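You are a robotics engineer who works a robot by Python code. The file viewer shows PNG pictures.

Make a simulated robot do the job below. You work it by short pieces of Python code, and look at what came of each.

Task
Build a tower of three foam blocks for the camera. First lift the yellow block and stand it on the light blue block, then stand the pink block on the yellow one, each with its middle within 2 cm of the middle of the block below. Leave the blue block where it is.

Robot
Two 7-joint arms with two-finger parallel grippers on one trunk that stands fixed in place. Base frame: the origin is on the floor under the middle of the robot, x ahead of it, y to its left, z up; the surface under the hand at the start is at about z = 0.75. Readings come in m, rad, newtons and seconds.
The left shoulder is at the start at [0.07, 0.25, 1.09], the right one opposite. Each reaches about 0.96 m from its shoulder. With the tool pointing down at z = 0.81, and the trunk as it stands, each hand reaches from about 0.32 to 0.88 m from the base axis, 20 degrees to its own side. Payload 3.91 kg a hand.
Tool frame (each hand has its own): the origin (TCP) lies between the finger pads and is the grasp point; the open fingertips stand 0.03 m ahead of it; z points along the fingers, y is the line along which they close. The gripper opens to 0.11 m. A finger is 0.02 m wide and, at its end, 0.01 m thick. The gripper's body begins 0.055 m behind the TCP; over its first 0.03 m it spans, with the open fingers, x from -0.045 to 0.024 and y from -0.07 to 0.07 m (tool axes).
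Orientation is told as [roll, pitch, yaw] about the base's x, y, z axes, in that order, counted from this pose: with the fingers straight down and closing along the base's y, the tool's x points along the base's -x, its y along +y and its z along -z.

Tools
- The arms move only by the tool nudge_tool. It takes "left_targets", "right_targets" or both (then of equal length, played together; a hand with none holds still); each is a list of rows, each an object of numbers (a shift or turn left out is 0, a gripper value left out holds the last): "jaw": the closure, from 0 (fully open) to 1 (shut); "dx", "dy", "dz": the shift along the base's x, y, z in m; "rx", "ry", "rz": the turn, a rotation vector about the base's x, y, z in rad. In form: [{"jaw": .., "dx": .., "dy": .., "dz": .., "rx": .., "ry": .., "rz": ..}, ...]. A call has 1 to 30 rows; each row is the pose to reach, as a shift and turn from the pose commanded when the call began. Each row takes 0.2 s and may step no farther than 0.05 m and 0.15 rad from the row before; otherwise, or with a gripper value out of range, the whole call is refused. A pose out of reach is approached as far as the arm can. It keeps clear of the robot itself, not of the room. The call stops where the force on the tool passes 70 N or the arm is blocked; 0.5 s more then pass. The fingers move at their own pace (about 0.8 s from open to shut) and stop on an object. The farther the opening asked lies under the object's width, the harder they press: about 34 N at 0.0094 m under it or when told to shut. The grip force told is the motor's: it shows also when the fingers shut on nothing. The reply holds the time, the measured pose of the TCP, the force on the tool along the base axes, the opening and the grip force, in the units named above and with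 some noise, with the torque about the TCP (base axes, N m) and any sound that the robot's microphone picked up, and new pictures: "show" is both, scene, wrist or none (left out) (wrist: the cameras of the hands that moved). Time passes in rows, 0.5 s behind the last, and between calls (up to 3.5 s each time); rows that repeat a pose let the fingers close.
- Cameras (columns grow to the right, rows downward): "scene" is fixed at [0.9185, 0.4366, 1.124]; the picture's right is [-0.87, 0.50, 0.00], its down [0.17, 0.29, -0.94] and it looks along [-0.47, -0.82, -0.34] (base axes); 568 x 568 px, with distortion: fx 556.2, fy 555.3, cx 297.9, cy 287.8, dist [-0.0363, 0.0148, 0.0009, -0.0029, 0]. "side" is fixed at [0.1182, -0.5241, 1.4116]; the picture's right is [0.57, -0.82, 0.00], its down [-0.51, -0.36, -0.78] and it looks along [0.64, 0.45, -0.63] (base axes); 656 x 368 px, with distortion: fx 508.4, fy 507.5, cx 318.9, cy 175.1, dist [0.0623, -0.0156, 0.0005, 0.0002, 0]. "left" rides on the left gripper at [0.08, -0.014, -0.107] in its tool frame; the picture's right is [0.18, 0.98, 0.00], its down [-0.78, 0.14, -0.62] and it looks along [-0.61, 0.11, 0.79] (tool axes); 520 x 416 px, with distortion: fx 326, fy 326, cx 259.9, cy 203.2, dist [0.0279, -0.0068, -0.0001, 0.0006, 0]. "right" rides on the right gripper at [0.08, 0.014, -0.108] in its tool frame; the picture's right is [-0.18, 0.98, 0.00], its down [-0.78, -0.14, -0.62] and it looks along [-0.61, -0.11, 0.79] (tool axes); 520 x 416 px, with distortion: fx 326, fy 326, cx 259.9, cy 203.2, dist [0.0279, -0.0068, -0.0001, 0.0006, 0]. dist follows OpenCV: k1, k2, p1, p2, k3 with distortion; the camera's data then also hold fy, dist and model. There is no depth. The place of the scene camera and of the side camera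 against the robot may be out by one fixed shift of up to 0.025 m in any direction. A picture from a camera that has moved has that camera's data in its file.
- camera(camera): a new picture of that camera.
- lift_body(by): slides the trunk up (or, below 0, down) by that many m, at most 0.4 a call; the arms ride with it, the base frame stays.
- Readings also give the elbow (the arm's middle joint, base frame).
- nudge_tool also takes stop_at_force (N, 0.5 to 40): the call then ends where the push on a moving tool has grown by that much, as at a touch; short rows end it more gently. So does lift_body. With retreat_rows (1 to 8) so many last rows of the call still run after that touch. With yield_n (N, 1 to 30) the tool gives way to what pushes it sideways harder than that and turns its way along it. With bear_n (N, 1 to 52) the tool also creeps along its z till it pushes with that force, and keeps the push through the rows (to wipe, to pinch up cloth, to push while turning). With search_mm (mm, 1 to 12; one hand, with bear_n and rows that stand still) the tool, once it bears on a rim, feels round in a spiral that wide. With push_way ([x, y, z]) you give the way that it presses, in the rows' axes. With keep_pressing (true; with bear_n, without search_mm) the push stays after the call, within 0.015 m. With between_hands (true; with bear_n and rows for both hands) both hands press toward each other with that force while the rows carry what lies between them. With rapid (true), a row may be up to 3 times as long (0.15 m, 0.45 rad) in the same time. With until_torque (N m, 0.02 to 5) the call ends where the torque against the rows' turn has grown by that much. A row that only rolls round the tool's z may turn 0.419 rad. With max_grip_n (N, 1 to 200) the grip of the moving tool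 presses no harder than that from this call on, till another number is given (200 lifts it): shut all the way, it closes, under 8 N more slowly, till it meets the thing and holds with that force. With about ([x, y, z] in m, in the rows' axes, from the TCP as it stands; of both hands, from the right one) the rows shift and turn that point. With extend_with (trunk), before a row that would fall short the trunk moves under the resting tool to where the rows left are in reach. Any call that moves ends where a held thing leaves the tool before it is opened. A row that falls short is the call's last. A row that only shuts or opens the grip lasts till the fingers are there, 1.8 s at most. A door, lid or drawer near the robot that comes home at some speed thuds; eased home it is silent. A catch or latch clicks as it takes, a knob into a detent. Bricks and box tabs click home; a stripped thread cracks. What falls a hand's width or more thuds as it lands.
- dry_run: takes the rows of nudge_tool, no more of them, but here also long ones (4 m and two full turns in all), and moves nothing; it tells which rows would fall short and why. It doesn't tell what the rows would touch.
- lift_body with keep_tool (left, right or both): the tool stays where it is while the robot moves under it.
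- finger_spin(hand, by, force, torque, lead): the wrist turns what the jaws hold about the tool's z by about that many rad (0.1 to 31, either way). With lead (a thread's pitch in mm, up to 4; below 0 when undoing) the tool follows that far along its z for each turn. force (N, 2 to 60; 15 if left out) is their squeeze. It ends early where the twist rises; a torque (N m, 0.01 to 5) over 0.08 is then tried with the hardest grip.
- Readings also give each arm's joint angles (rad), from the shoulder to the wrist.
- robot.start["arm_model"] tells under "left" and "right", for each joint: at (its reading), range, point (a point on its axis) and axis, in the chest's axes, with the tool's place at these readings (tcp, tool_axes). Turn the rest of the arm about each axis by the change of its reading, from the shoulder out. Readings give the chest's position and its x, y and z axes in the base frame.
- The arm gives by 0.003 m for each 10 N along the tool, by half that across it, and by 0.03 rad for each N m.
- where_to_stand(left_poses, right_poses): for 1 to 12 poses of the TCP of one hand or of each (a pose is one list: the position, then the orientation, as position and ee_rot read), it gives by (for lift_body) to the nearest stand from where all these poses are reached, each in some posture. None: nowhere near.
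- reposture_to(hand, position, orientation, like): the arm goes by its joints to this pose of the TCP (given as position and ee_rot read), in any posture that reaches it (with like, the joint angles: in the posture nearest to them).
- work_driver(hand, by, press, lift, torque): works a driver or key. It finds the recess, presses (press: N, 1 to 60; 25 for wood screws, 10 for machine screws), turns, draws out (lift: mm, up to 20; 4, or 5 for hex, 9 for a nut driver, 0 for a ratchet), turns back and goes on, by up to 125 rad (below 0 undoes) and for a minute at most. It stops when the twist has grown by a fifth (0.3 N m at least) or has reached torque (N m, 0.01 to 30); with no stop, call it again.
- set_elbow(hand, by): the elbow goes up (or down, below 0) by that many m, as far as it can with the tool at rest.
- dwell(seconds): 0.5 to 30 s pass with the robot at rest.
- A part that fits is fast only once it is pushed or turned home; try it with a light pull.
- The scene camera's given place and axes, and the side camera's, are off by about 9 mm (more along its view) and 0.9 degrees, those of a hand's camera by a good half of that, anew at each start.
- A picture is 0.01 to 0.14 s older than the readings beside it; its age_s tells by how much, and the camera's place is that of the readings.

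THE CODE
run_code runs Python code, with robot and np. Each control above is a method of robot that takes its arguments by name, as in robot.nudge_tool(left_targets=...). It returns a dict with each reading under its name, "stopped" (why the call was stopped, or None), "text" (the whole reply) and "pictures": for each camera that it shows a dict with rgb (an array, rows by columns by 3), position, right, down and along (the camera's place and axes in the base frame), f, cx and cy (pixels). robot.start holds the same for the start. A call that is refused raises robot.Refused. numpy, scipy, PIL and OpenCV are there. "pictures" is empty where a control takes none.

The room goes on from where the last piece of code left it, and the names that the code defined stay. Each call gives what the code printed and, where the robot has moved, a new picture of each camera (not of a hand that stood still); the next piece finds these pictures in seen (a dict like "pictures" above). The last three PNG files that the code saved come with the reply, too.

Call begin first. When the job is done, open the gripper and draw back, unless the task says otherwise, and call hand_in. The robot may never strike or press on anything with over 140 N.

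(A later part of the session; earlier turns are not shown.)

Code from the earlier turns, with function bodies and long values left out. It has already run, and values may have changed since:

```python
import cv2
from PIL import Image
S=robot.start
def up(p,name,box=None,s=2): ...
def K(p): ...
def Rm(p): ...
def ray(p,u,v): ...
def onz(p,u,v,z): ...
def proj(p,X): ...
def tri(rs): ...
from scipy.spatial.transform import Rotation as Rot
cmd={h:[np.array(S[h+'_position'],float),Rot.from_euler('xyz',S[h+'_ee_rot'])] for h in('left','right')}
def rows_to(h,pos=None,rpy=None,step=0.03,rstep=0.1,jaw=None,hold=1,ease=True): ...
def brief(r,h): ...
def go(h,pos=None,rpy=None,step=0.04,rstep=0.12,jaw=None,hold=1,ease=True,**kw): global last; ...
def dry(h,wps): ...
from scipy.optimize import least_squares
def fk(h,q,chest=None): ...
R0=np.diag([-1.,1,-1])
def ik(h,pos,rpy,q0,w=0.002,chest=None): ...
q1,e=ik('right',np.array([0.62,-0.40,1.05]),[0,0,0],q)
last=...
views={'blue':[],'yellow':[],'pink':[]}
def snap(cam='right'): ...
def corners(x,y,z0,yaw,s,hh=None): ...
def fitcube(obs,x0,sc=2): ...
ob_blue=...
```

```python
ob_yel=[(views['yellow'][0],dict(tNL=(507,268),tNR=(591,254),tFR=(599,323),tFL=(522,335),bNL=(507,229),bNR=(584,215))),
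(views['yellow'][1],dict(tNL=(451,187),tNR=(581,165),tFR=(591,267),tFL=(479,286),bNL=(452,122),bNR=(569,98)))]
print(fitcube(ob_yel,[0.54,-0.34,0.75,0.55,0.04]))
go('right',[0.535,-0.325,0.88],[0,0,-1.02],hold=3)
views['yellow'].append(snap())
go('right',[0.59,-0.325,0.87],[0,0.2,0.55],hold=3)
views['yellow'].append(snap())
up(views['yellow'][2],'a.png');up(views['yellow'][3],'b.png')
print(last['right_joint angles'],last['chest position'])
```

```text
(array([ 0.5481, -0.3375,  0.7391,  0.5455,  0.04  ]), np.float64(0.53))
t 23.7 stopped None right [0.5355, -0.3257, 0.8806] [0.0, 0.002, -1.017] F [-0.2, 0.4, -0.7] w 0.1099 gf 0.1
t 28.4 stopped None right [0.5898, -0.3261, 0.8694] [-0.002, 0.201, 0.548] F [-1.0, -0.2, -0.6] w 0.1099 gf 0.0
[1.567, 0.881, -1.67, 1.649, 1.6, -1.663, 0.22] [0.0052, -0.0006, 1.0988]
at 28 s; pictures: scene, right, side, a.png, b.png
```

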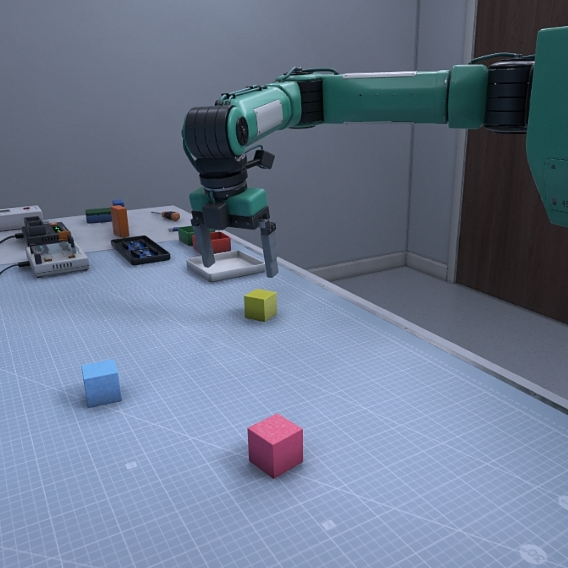

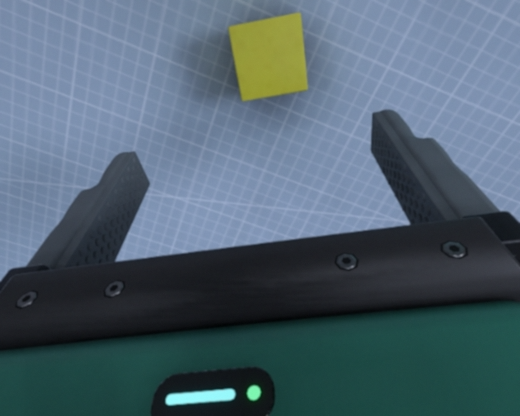

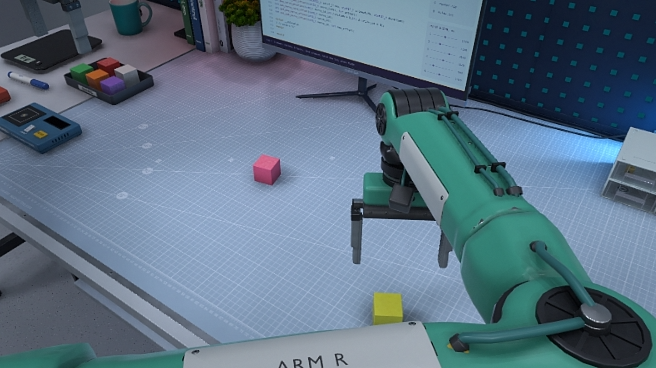

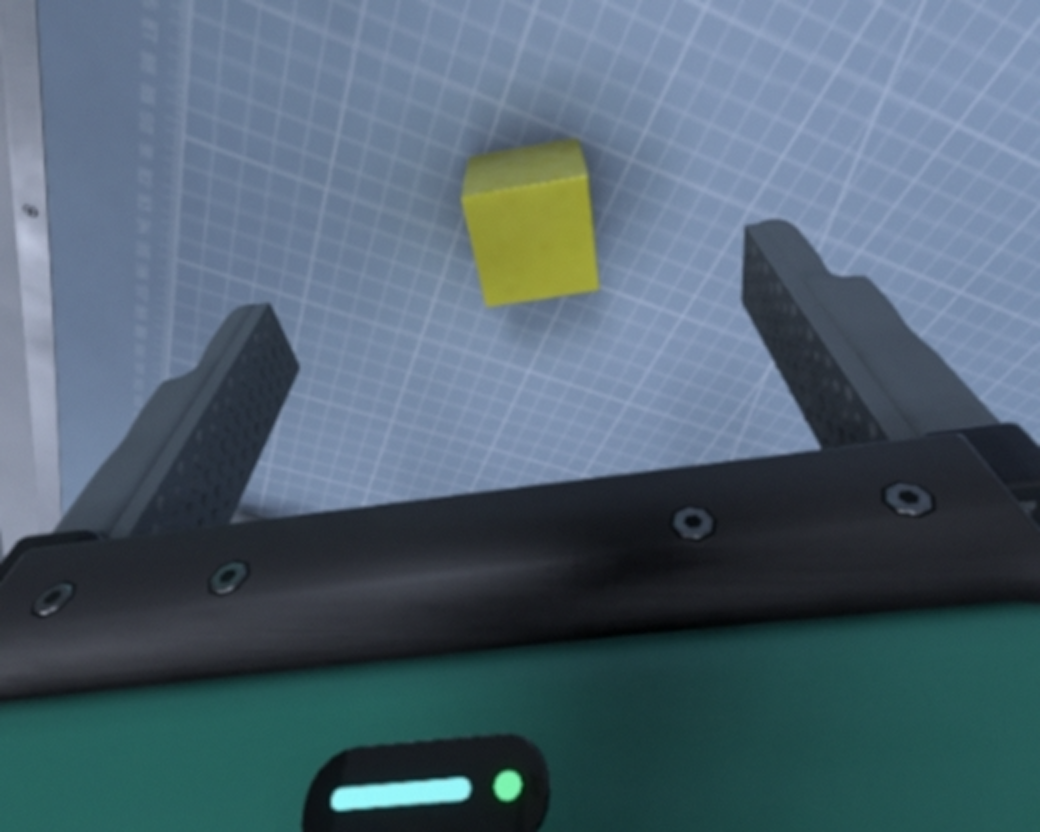

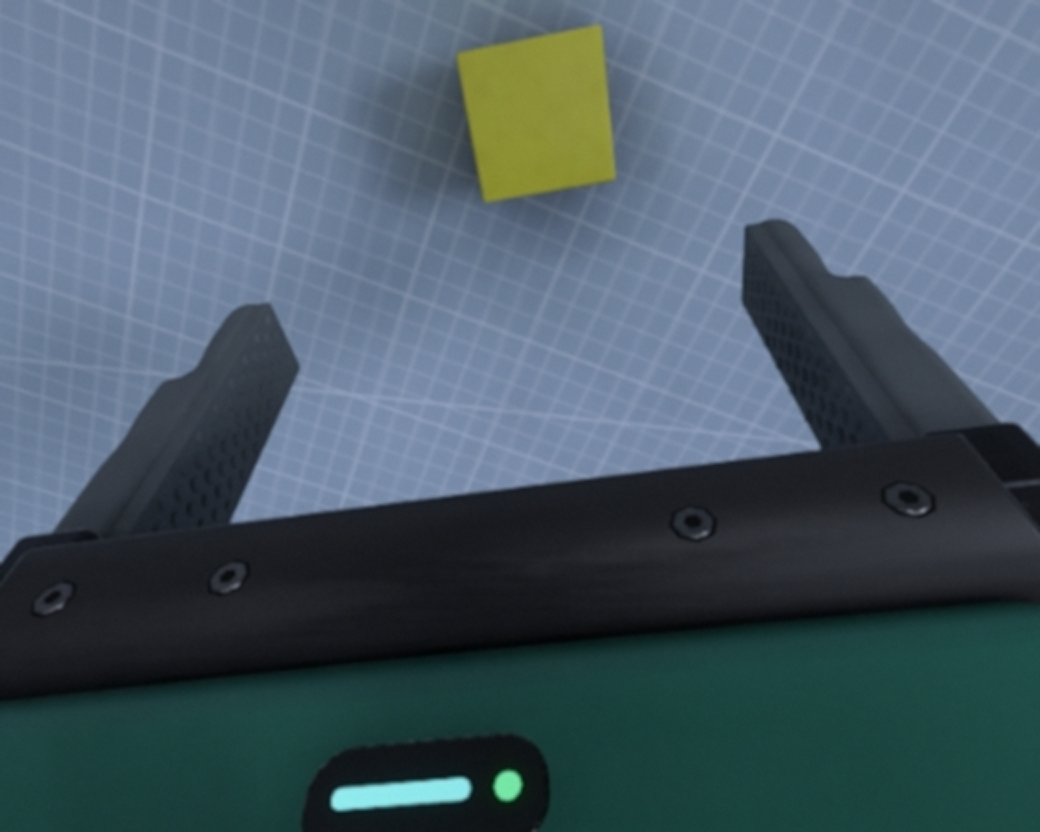

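```python
ob_yel+= [(views['yellow'][2],dict(tNR=(462,200),tFR=(587,175),tFL=(599,289),tNL=(487,307),bNR=(470,158),bFR=(579,138))),
(views['yellow'][3],dict(tNL=(457,53),tNR=(601,24),tFR=(616,179),tFL=(485,202)))]
def corr(p,e):
    q=dict(p); R=Rm(p); q['position']=np.array(p['position'])+R.T@e[:3]
    R2=Rot.from_rotvec(e[3:6]).as_matrix()@R
    q['right'],q['down'],q['along']=R2; return q
def toolpose(r,h='right'):
    return np.array(r[h+'_position']),Rot.from_euler('xyz',r[h+'_ee_rot']).as_matrix()@R0
tp,tR=toolpose(S); pS=S['pictures']['right']
tips=[([0.01,-0.055,0.03],(269,304)),([-0.01,-0.055,0.03],(299,366)),([0.01,0.055,0.03],(746,226)),([-0.01,0.055,0.03],(743,299))]
print([ (proj(pS,tp+tR@np.array(a))[0]*2+.5).round(0) for a,b in tips])
def bundle(obsets,x0s,wt=0.3):
    def f(v):
        e=v[:6]; z0,s=v[6:8]; r=[]
        for i,obs in enumerate(obsets):
            x,y,yaw=v[8+3*i:11+3*i]; C=corners(x,y,z0,yaw,s)
            for p,o in obs:
                q=corr(p,e)
                for k,uv in o.items(): r+=list(proj(q,C[k])[0]-(np.array(uv)-.5)/2)
        q=corr(pS,e)
        for a,b in tips: r+=list(wt*(proj(q,tp+tR@np.array(a))[0]-(np.array(b)-.5)/2))
        r+=list(e[:3]/0.005)+list(e[3:]/0.009)
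        return np.array(r)
    s=least_squares(f,np.r_[np.zeros(6),0.745,0.04,np.ravel(x0s)],x_scale=0.01)
    return s.x,np.sqrt(np.mean(s.fun**2))
for wt in (0,0.3,1):
    v,rms=bundle([ob_blue,ob_yel],[[0.838,-0.2,-0.11],[0.548,-0.337,0.55]],wt); print(wt,v.round(4),rms)
    print([ (proj(corr(pS,v[:6]),tp+tR@np.array(a))[0]*2+.5).round(0) for a,b in tips])
```

```text
[array([293., 327.]), array([323., 393.]), array([762., 251.]), array([758., 328.])]
0 [ 1.700e-03  7.300e-03 -1.700e-03  5.100e-03 -5.100e-03  3.000e-04
  7.537e-01  3.890e-02  8.351e-01 -1.982e-01 -1.125e-01  5.473e-01
 -3.352e-01  5.487e-01] 0.6698182332753154
[array([285., 294.]), array([315., 361.]), array([748., 217.]), array([745., 296.])]
0.3 [ 0.0022  0.0049  0.0017  0.0097 -0.0049  0.0029  0.7533  0.0384  0.8354
 -0.1981 -0.1097  0.5474 -0.3349  0.5507] 0.7487661097388498
[array([278., 298.]), array([309., 366.]), array([752., 221.]), array([748., 301.])]
1 [ 0.0039  0.0039  0.0028  0.0122 -0.0016  0.0073  0.7533  0.0382  0.8356
 -0.1976 -0.1065  0.5474 -0.3344  0.5523] 0.9927014859443084
[array([272., 299.]), array([304., 368.]), array([750., 224.]), array([745., 304.])]
at 28 s; pictures: none, as the robot has not moved
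```

```python
v,rms=bundle([ob_blue,ob_yel],[[0.838,-0.2,-0.11],[0.548,-0.337,0.55]],0.3)
E=v[:6]; Z0=0.753; SZ=0.039
B=np.array([v[8],v[9]]); Byaw=v[10]; Y=np.array([v[11],v[12]]); Yyaw=v[13]
PITCH=-0.25
def tcp_for(c,yaw,back=0.02):
    R=Rot.from_euler('xyz',[0,PITCH,yaw]).as_matrix()@R0
    return np.array(c)-back*R[:,2]
gY=tcp_for([*Y,Z0+SZ/2],Yyaw); print(gY)
go('right',gY+[0,0,0.07],[0,PITCH,Yyaw])
go('right',gY+[0,0,0.03],step=0.02)
go('right',gY,step=0.01,stop_at_force=5,hold=2)
```

```text
[ 0.54317198 -0.33750096  0.79187825]
t 29.9 stopped None right [0.5447, -0.3386, 0.8615] [-0.005, -0.247, 0.548] F [-0.1, -0.1, -1.2] w 0.1099 gf 0.0
t 31.1 stopped None right [0.544, -0.3372, 0.8226] [-0.003, -0.246, 0.548] F [0.0, 0.2, 0.1] w 0.1099 gf 0.0
t 33.0 stopped None right [0.5427, -0.3368, 0.7904] [-0.003, -0.246, 0.548] F [0.2, 0.4, -0.4] w 0.1099 gf 0.0
at 33 s; pictures: scene, right, side
```

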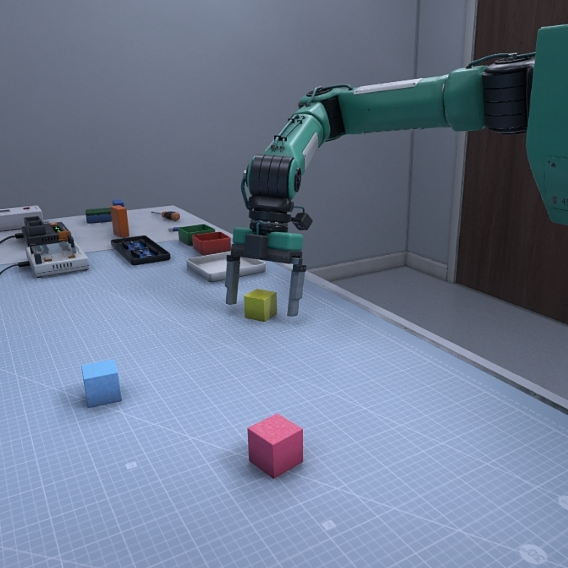

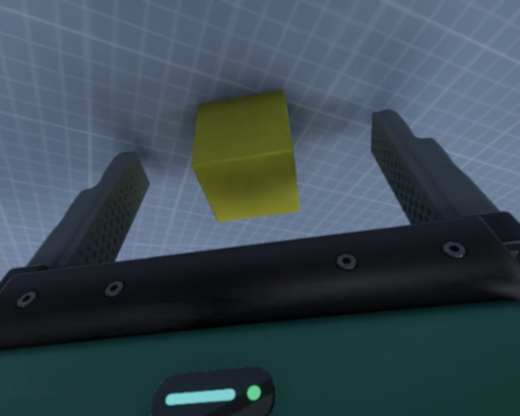

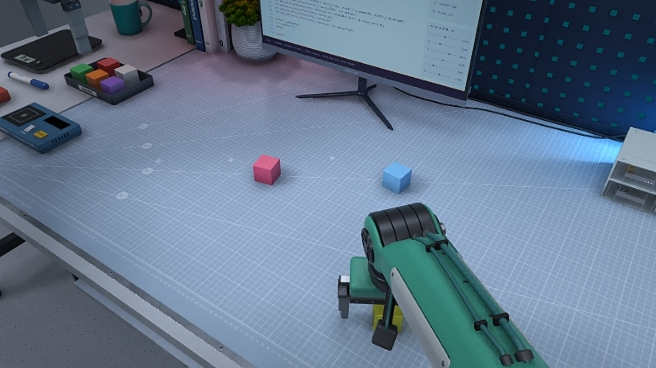

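```python
ED=[('tNL','tNR'),('tNR','tFR'),('tFR','tFL'),('tFL','tNL'),('bNL','bNR'),('tNL','bNL'),('tNR','bNR')]
def overlay(p,cubes,name,e=None,s=2):
    q=corr(p,E if e is None else e); im=cv2.resize(p['rgb'],None,fx=s,fy=s,interpolation=cv2.INTER_CUBIC)
    for c in cubes:
        C=corners(*c)
        for a,b in ED:
            A=proj(q,C[a])[0]*s+(s-1)/2;Bb=proj(q,C[b])[0]*s+(s-1)/2
            cv2.line(im,tuple(map(int,A.round())),tuple(map(int,Bb.round())),(255,0,0),1)
    Image.fromarray(im).save(name)
overlay(seen['right'],[(*Y,Z0,Yyaw,SZ)],'a.png')
go('right',jaw=0.45,hold=2)
r=go('right',jaw=1.0,hold=7,max_grip_n=10)
print(r['text'])
```

```text
t 34.2 stopped None right [0.5427, -0.336, 0.7908] [0.002, -0.248, 0.551] F [0.5, 0.2, 0.0] w 0.0608 gf 0.3
t 37.8 stopped None right [0.543, -0.3381, 0.7905] [0.002, -0.246, 0.551] F [-0.2, 0.8, 0.5] w 0.0398 gf 9.7
t: 37.8
left_position: [0.5503, 0.3199, 1.0507]
left_ee_rot: [-0.002, -0.001, 0.0]
left_force: [0.1, 0.8, 0.0]
left_mean force: [0.09, 0.14, -0.09]
left_moment: [0.03, -0.01, 0.0]
left_grip_width: 0.1101
left_grip_force: 0.1
left_joint angles: [1.735, 1.007, -1.41, 1.833, 1.737, -1.833, 0.855]
left_elbow: [0.297, 0.5794, 1.1417]
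right_position: [0.543, -0.3381, 0.7905]
right_ee_rot: [0.002, -0.246, 0.551]
right_force: [-0.2, 0.8, 0.5]
right_mean force: [0.04, -0.09, -0.02]
right_moment: [0.02, 0.0, -0.01]
right_grip_width: 0.0398
right_grip_force: 9.7
right_joint angles: [1.36, 1.169, -1.655, 1.963, 1.309, -1.108, 0.295]
right_elbow: [0.2405, -0.6117, 1.0643]
right joints allow a turn about the tool's z of: [2.618, -3.316]
trunk travel left (down, up): [-0.537, 0.403]
chest position: [0.0035, 0.0001, 1.1009]
chest axes: [[1.0, 0.0, -0.0034], [0.0, 1.0, 0.0002], [0.0034, -0.0002, 1.0]]
at 38 s; pictures: scene, right, side, a.png
```

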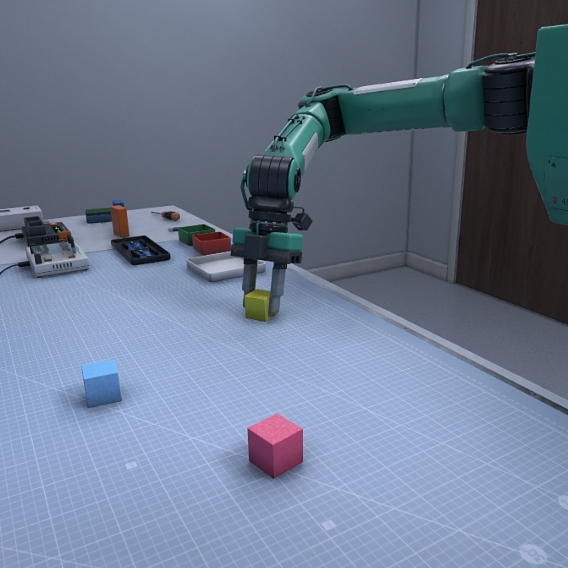

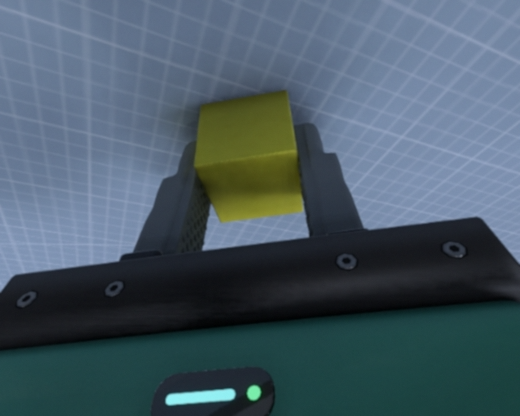

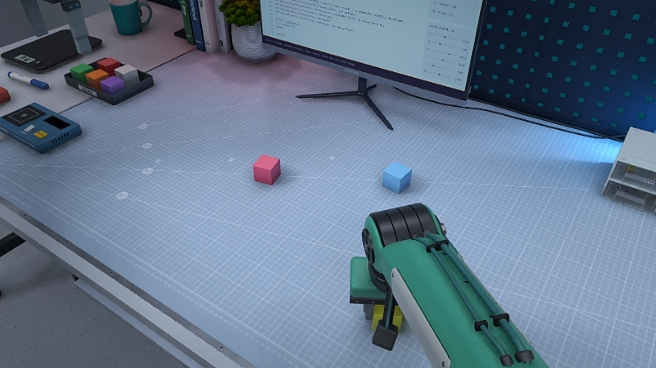

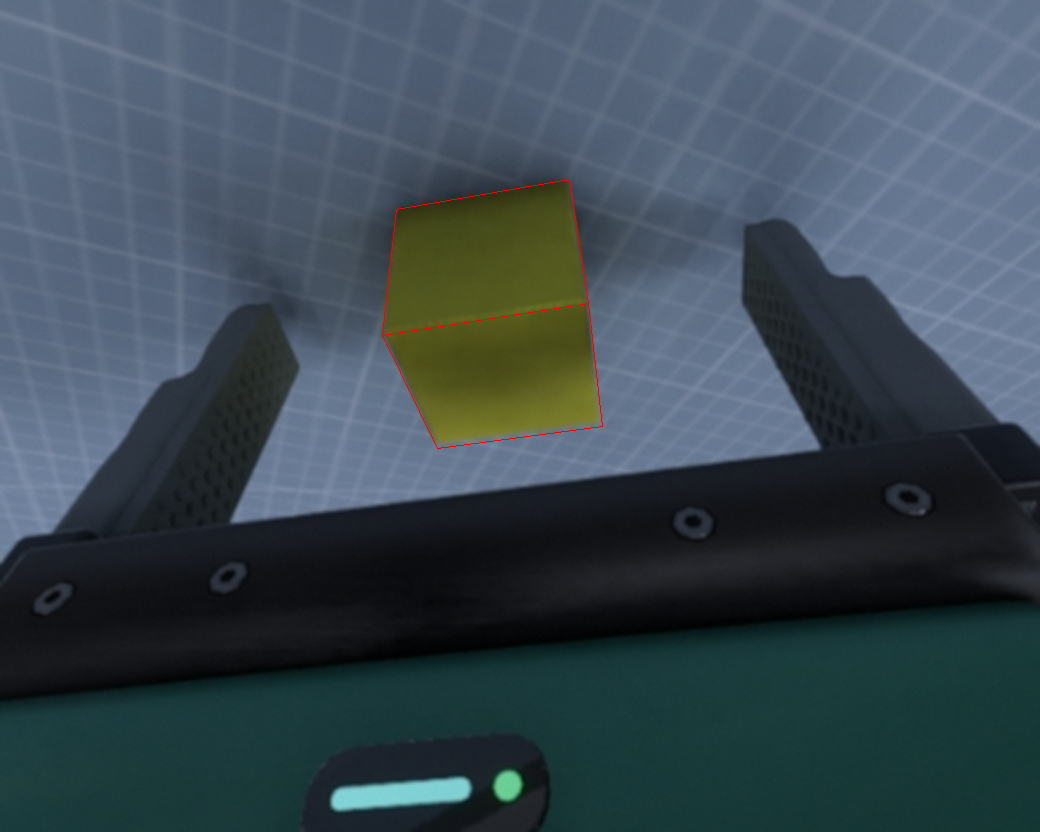

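```python
zgrip=0.7905
go('right',gY+[0,0,0.12],step=0.03)
print(last['right_grip_width'])
pB=tcp_for([*B,Z0+SZ/2],Byaw); pB[2]=zgrip+0.04
dry('right',[(pB+[0,0,0.08],[0,PITCH,Byaw]),(pB,[0,PITCH,Byaw])])
if last['right_grip_width']>0.035:
    go('right',pB+[0,0,0.08],[0,PITCH,Byaw],step=0.03)
    go('right',pB+[0,0,0.03],step=0.02,hold=3)
    overlay(snap(),[(*B,Z0,Byaw,SZ)],'a.png')
```

```text
t 39.4 stopped None right [0.5417, -0.3389, 0.9138] [0.002, -0.248, 0.551] F [0.0, -0.7, 0.6] w 0.0398 gf 10.1
0.0398
every row is in reach
t 43.8 stopped None right [0.8315, -0.198, 0.9131] [-0.005, -0.252, -0.104] F [-0.3, -0.1, 0.3] w 0.0398 gf 9.7
t 45.2 stopped None right [0.8298, -0.1964, 0.8603] [-0.005, -0.252, -0.104] F [0.0, 0.2, 0.0] w 0.0398 gf 9.8
at 45 s; pictures: scene, right, side, a.png
```

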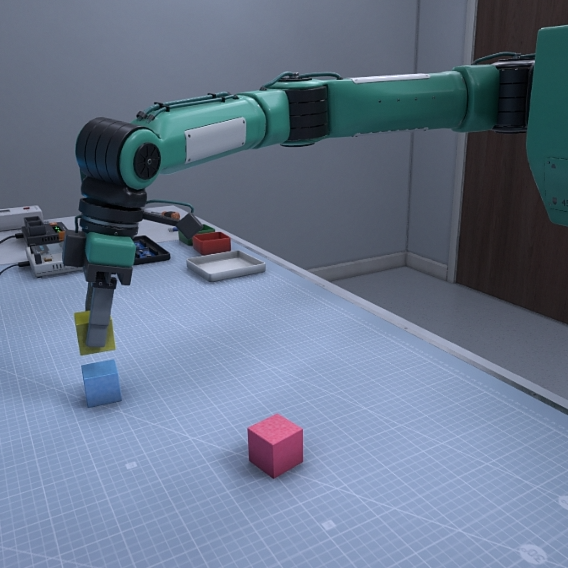

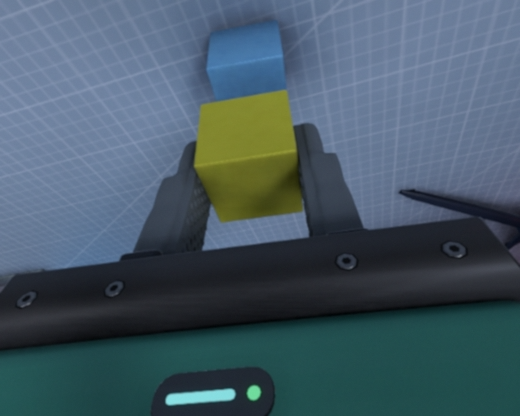

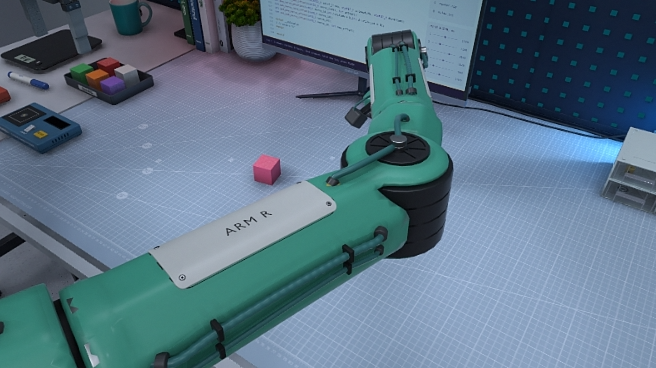

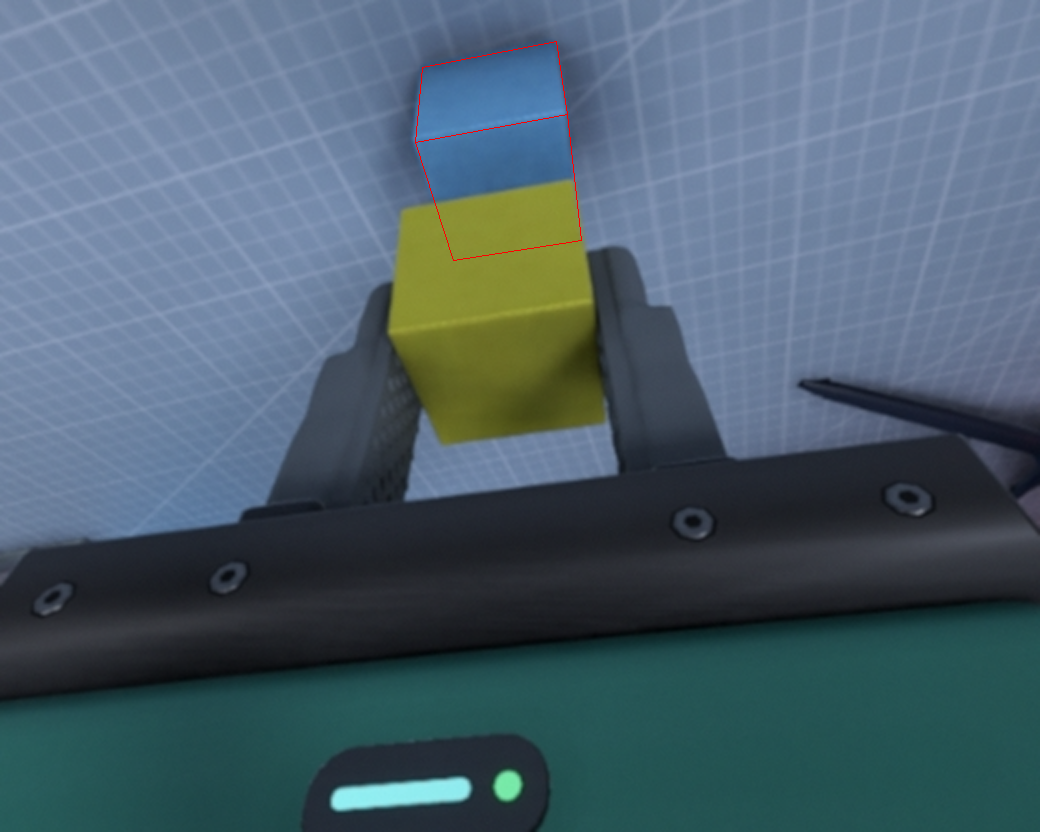

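```python
go('right',pB+[0,0,0.008],step=0.012,hold=2)
r=go('right',pB+[0,0,-0.003],step=0.001,ease=False,stop_at_force=2,hold=1)
r=robot.dwell(seconds=0.6); print(r['right_position'],r.get('right_mean force'),r['right_force'])
up(snap('scene'),'a.png',box=(40,280,180,420),s=6)
```

```text
t 46.3 stopped None right [0.8302, -0.1976, 0.8371] [-0.005, -0.25, -0.104] F [1.0, 0.3, -0.4] w 0.0398 gf 9.9
t: 48.8
left_position: [0.5484, 0.323, 1.0502]
left_ee_rot: [-0.002, -0.001, 0.0]
left_force: [-1.1, -0.7, 1.2]
left_moment: [-0.01, -0.01, 0.01]
left_grip_width: 0.1101
left_grip_force: 0.2
left_joint angles: [1.745, 1.009, -1.419, 1.836, 1.742, -1.831, 0.857]
left_elbow: [0.2962, 0.579, 1.1445]
right_position: [0.8298, -0.1977, 0.8317]
right_ee_rot: [-0.005, -0.25, -0.104]
right_force: [0.3, -0.3, 0.0]
right_moment: [0.0, 0.03, 0.01]
right_grip_width: 0.0398
right_grip_force: 9.8
right_joint angles: [1.478, 0.335, -1.623, 0.867, 1.395, -1.251, 0.677]
right_elbow: [0.4526, -0.3634, 1.0654]
right joints allow a turn about the tool's z of: [2.269, -3.665]
trunk travel left (down, up): [-0.535, 0.405]
chest position: [0.006, 0.0006, 1.098]
chest axes: [[1.0, 0.0, -0.0045], [0.0, 1.0, -0.0008], [0.0045, 0.0008, 1.0]]
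stopped in row 10 (right hand): the force on the tool changed by as much as was asked; the commanded pose now lies on the row's line, as far along as the tool got
t 48.8 stopped stopped in row 10 (right hand): the force on the tool changed by as much as was asked; the commanded pose now lies on the row's line, as far along as the tool got right [0.8298, -0.1977, 0.8317] [-0.005, -0.25, -0.104] F [0.3, -0.3, 0.0] w 0.0398 gf 9.8
[0.8308, -0.1992, 0.831] [0.09, -0.1, 0.15] [0.1, 0.5, 0.7]
at 49 s; pictures: scene, right, side, a.png
```

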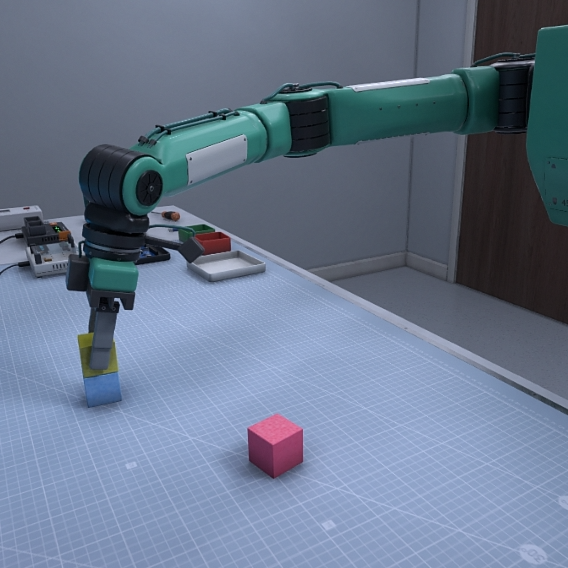

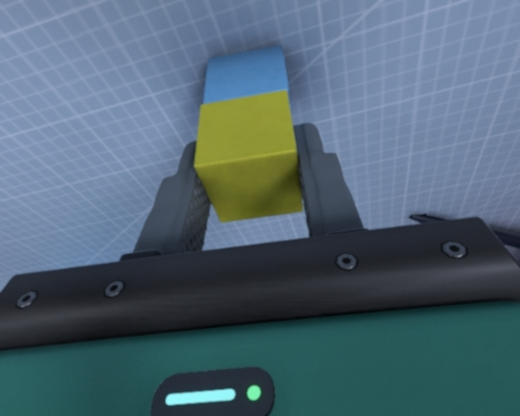

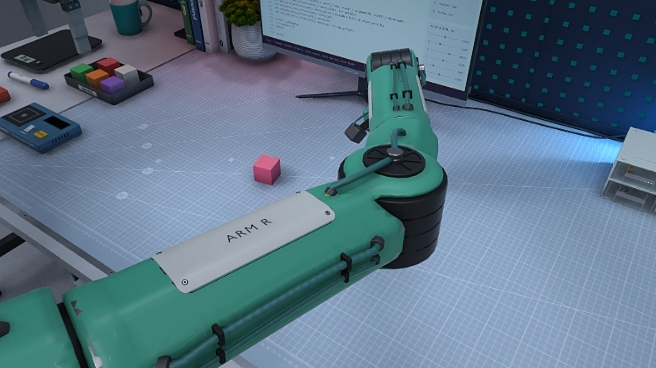

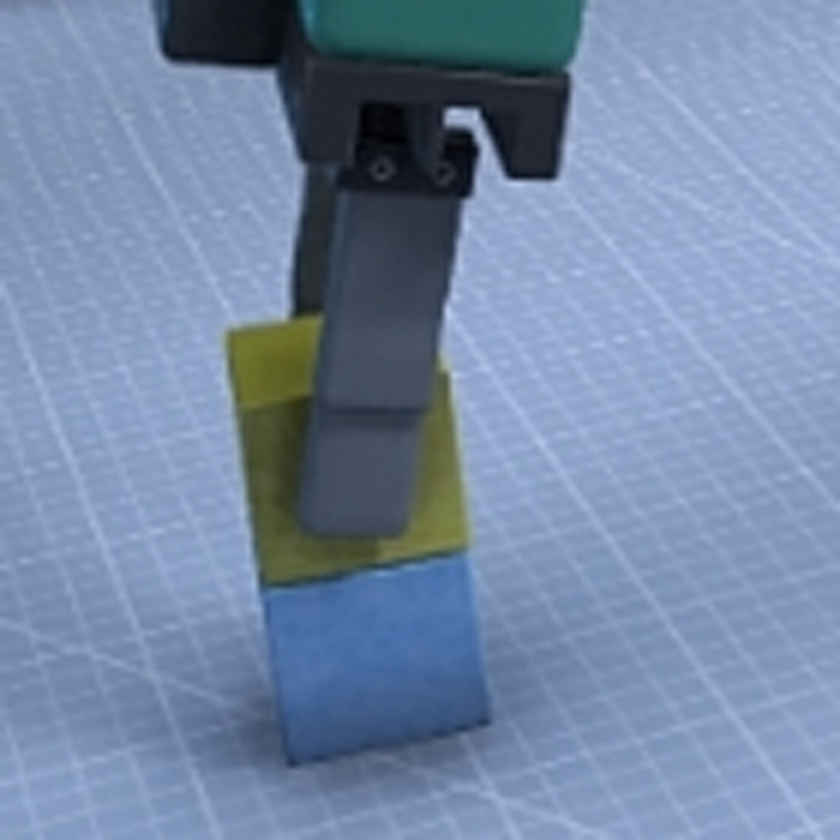

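```python
go('right',jaw=0.5,hold=3)
go('right',jaw=0.0,hold=3)
print(last['right_grip_width'])
assert last['right_grip_width']>0.09
go('right',cmd['right'][0]+[-0.01,0,0.10],[0,PITCH,Byaw],step=0.03,hold=2)
vY=snap(); overlay(vY,[(*B,Z0,Byaw,SZ),(*B,Z0+SZ,Byaw,SZ)],'a.png')
go('right',[0.67,0.01,0.93],[0,PITCH,0.27],step=0.035,hold=2)
views['pink'].append(snap())
go('right',[0.69,0.015,0.865],[0,PITCH,0.27],step=0.03,hold=2)
views['pink'].append(snap())
up(views['pink'][0],'b.png');up(views['pink'][1],'c.png')
```

```text
t 50.6 stopped None right [0.8307, -0.1989, 0.8309] [-0.007, -0.25, -0.104] F [-1.1, -0.5, 0.0] w 0.0546 gf 0.0
t 52.0 stopped None right [0.8305, -0.1987, 0.8308] [-0.001, -0.25, -0.107] F [0.0, 0.2, 1.2] w 0.1096 gf 0.0
0.1096
t 53.7 stopped None right [0.8205, -0.1995, 0.9305] [-0.001, -0.251, -0.115] F [0.4, -0.3, 0.8] w 0.1096 gf 0.1
t 56.4 stopped None right [0.6712, 0.009, 0.9302] [0.006, -0.247, 0.266] F [0.6, 0.4, -0.1] w 0.1096 gf 0.1
t 57.7 stopped None right [0.6905, 0.0156, 0.8646] [0.008, -0.247, 0.266] F [0.4, 0.8, -1.1] w 0.1096 gf 0.1
at 58 s; pictures: scene, right, side, a.png, b.png, c.png
```

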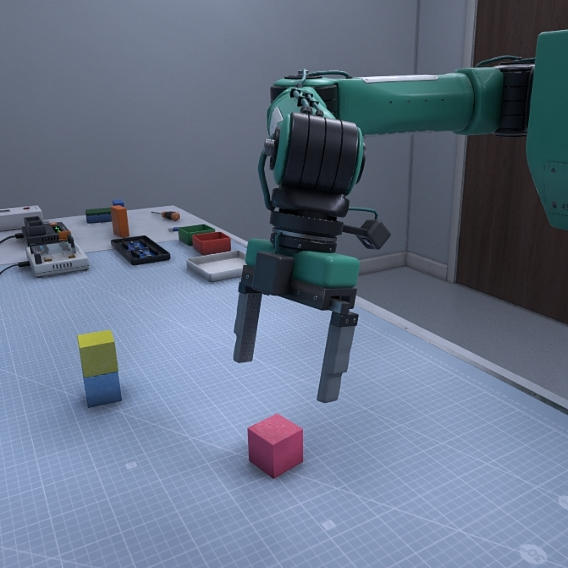

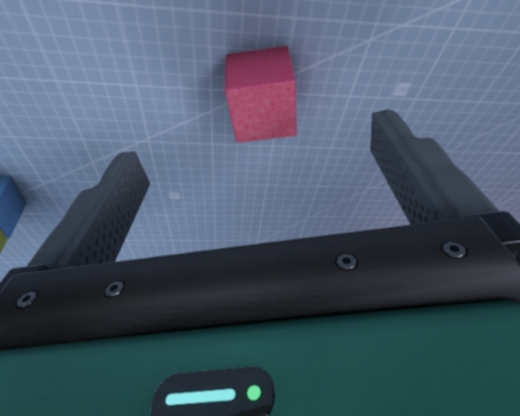

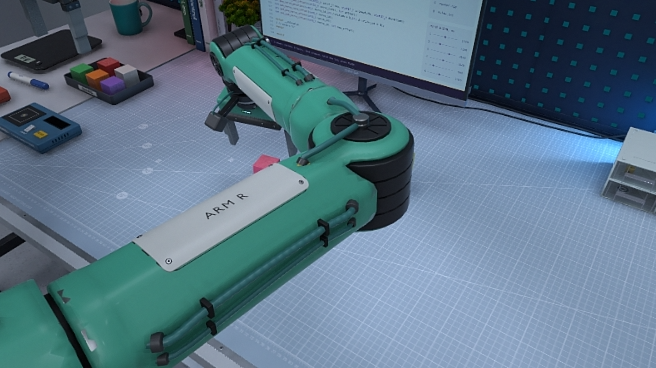

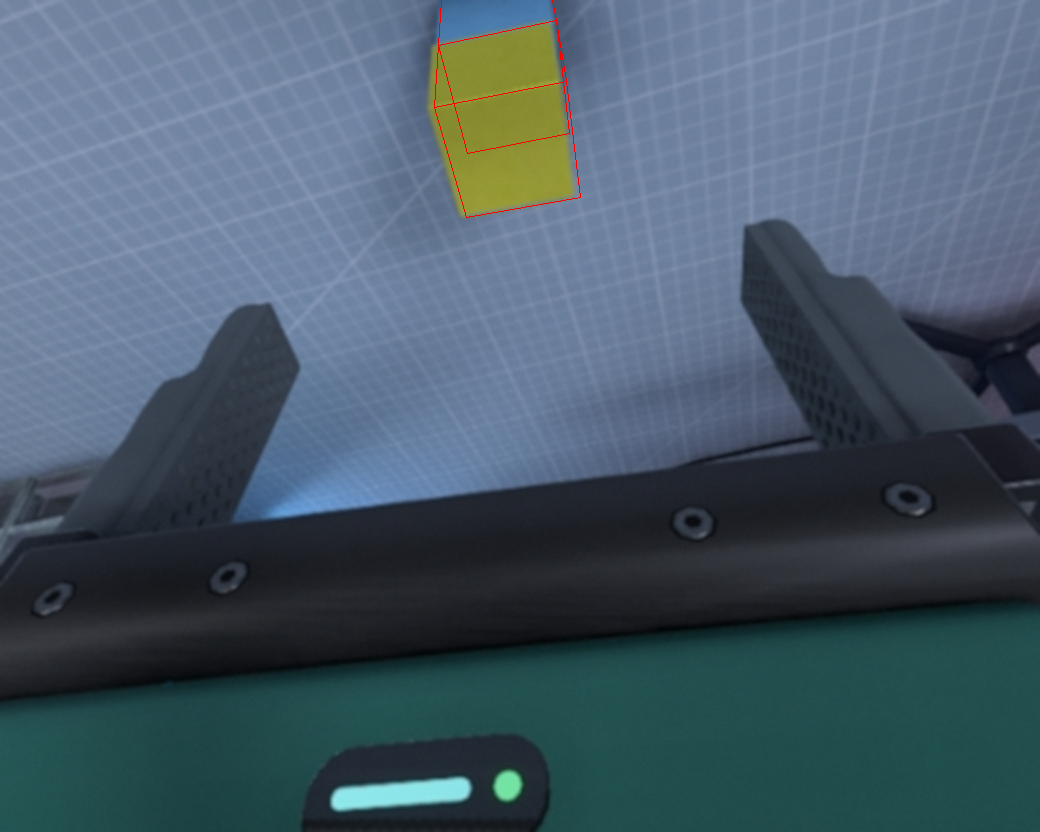

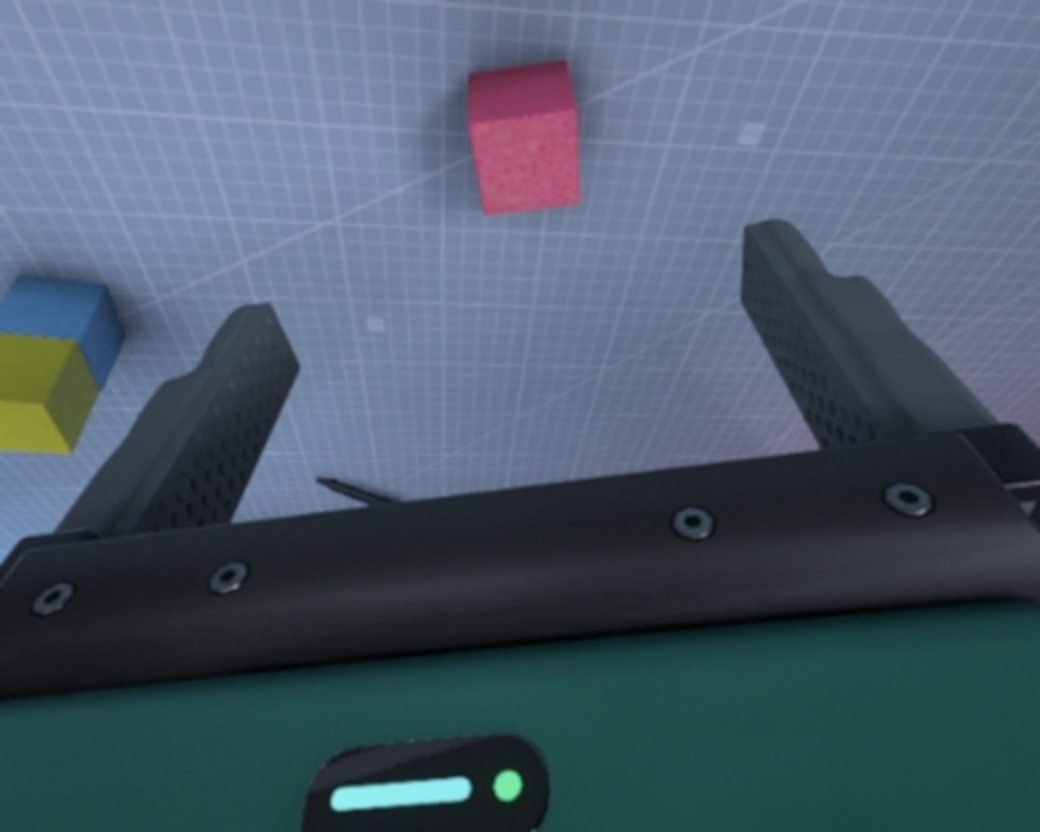

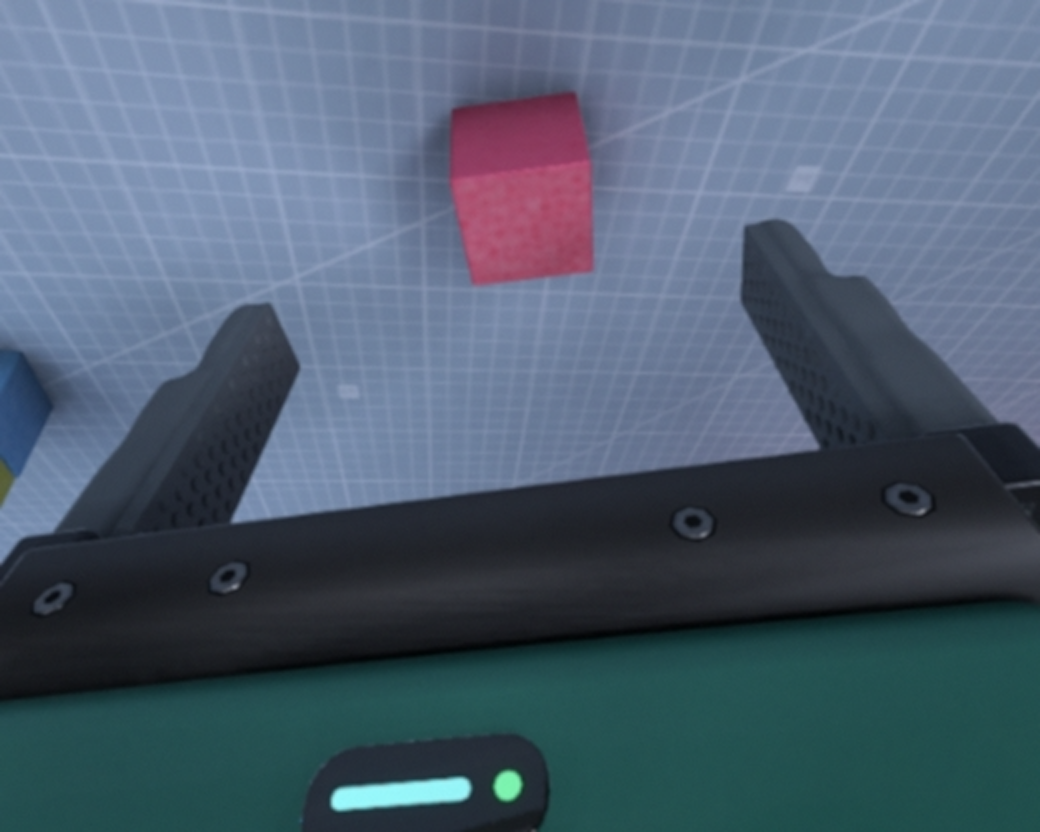

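```python
ob_pink=[(corr(views['pink'][0],E),dict(tNL=(470,122),tNR=(577,108),tFR=(580,203),tFL=(485,214),bNL=(469,74),bNR=(567,60))),
(corr(views['pink'][1],E),dict(tNL=(452,178),tNR=(589,160),tFR=(593,271),tFL=(473,284),bNL=(453,110),bNR=(576,92)))]
f,rms=fitcube(ob_pink,[0.71,0.02,0.753,0.25,0.039]); print(f,rms)
Pk=f[:2]; Pyaw=f[3]
gP=tcp_for([*Pk,Z0+SZ/2],Pyaw); print(gP)
go('right',gP+[0,0,0.035],[0,PITCH,Pyaw],step=0.02)
go('right',gP,step=0.01,stop_at_force=5,hold=2)
overlay(snap(),[(*Pk,Z0,Pyaw,SZ)],'a.png')
```

```text
[0.7119 0.027  0.7498 0.2054 0.039 ] 0.62
[0.70705593 0.0259908  0.79187825]
t 59.0 stopped None right [0.7083, 0.0268, 0.8266] [0.007, -0.251, 0.197] F [-0.5, 0.2, 0.2] w 0.1096 gf 0.1
t 61.2 stopped None right [0.7064, 0.0272, 0.7912] [0.007, -0.249, 0.196] F [-0.7, -0.8, 0.1] w 0.1096 gf 0.0
at 61 s; pictures: scene, right, side, a.png
```

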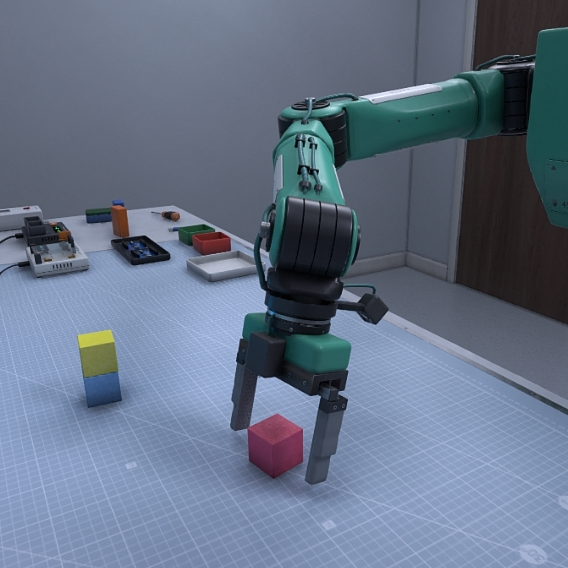

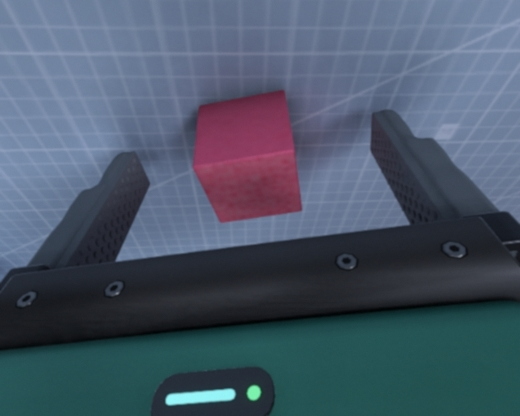

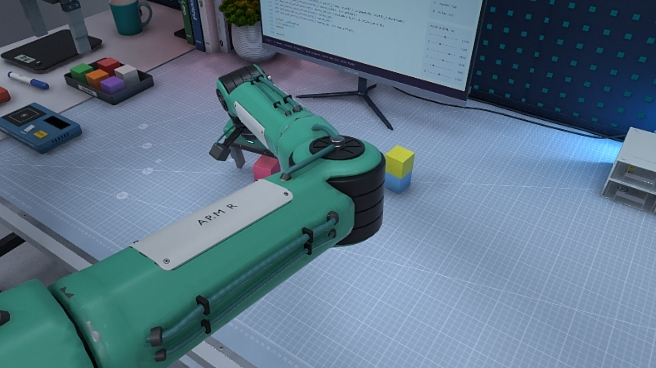

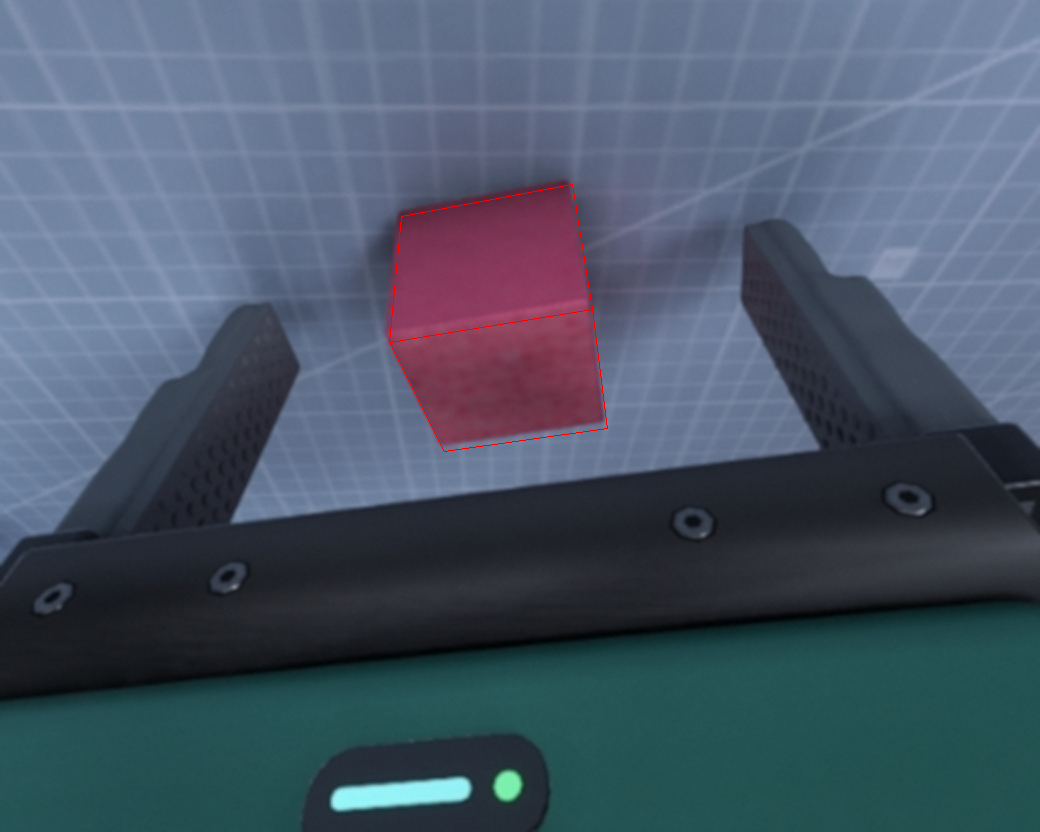

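```python
go('right',jaw=0.45,hold=2)
r=go('right',jaw=1.0,hold=7,max_grip_n=10)
zg2=r['right_position'][2]
assert 0.035<r['right_grip_width']<0.045
go('right',gP+[0,0,0.15],step=0.03)
assert last['right_grip_width']>0.035
pT=pB.copy(); pT[1]-=0.0005; pT[2]=zg2+0.08
go('right',pT+[0,0,0.065],[0,PITCH,Byaw],step=0.03)
go('right',pT+[0,0,0.025],step=0.015,hold=3)
up(snap('scene'),'a.png',box=(20,250,190,420),s=5)
```

```text
t 65.5 stopped None right [0.7064, 0.0275, 0.7917] [0.002, -0.248, 0.198] F [-0.6, 0.5, -0.6] w 0.062 gf 0.0
t 68.9 stopped None right [0.7069, 0.0267, 0.7928] [0.009, -0.25, 0.194] F [-0.2, -0.5, 0.9] w 0.0399 gf 6.7
t 70.9 stopped None right [0.7077, 0.026, 0.9411] [0.008, -0.249, 0.197] F [0.3, -0.2, -0.1] w 0.0399 gf 6.6
t 73.9 stopped None right [0.8306, -0.1976, 0.9376] [0.002, -0.248, -0.113] F [0.3, -0.1, -0.1] w 0.0399 gf 6.2
t 75.6 stopped None right [0.8313, -0.1987, 0.8978] [0.002, -0.249, -0.113] F [-0.1, 0.4, -0.9] w 0.0399 gf 6.7
at 76 s; pictures: scene, right, side, a.png
```

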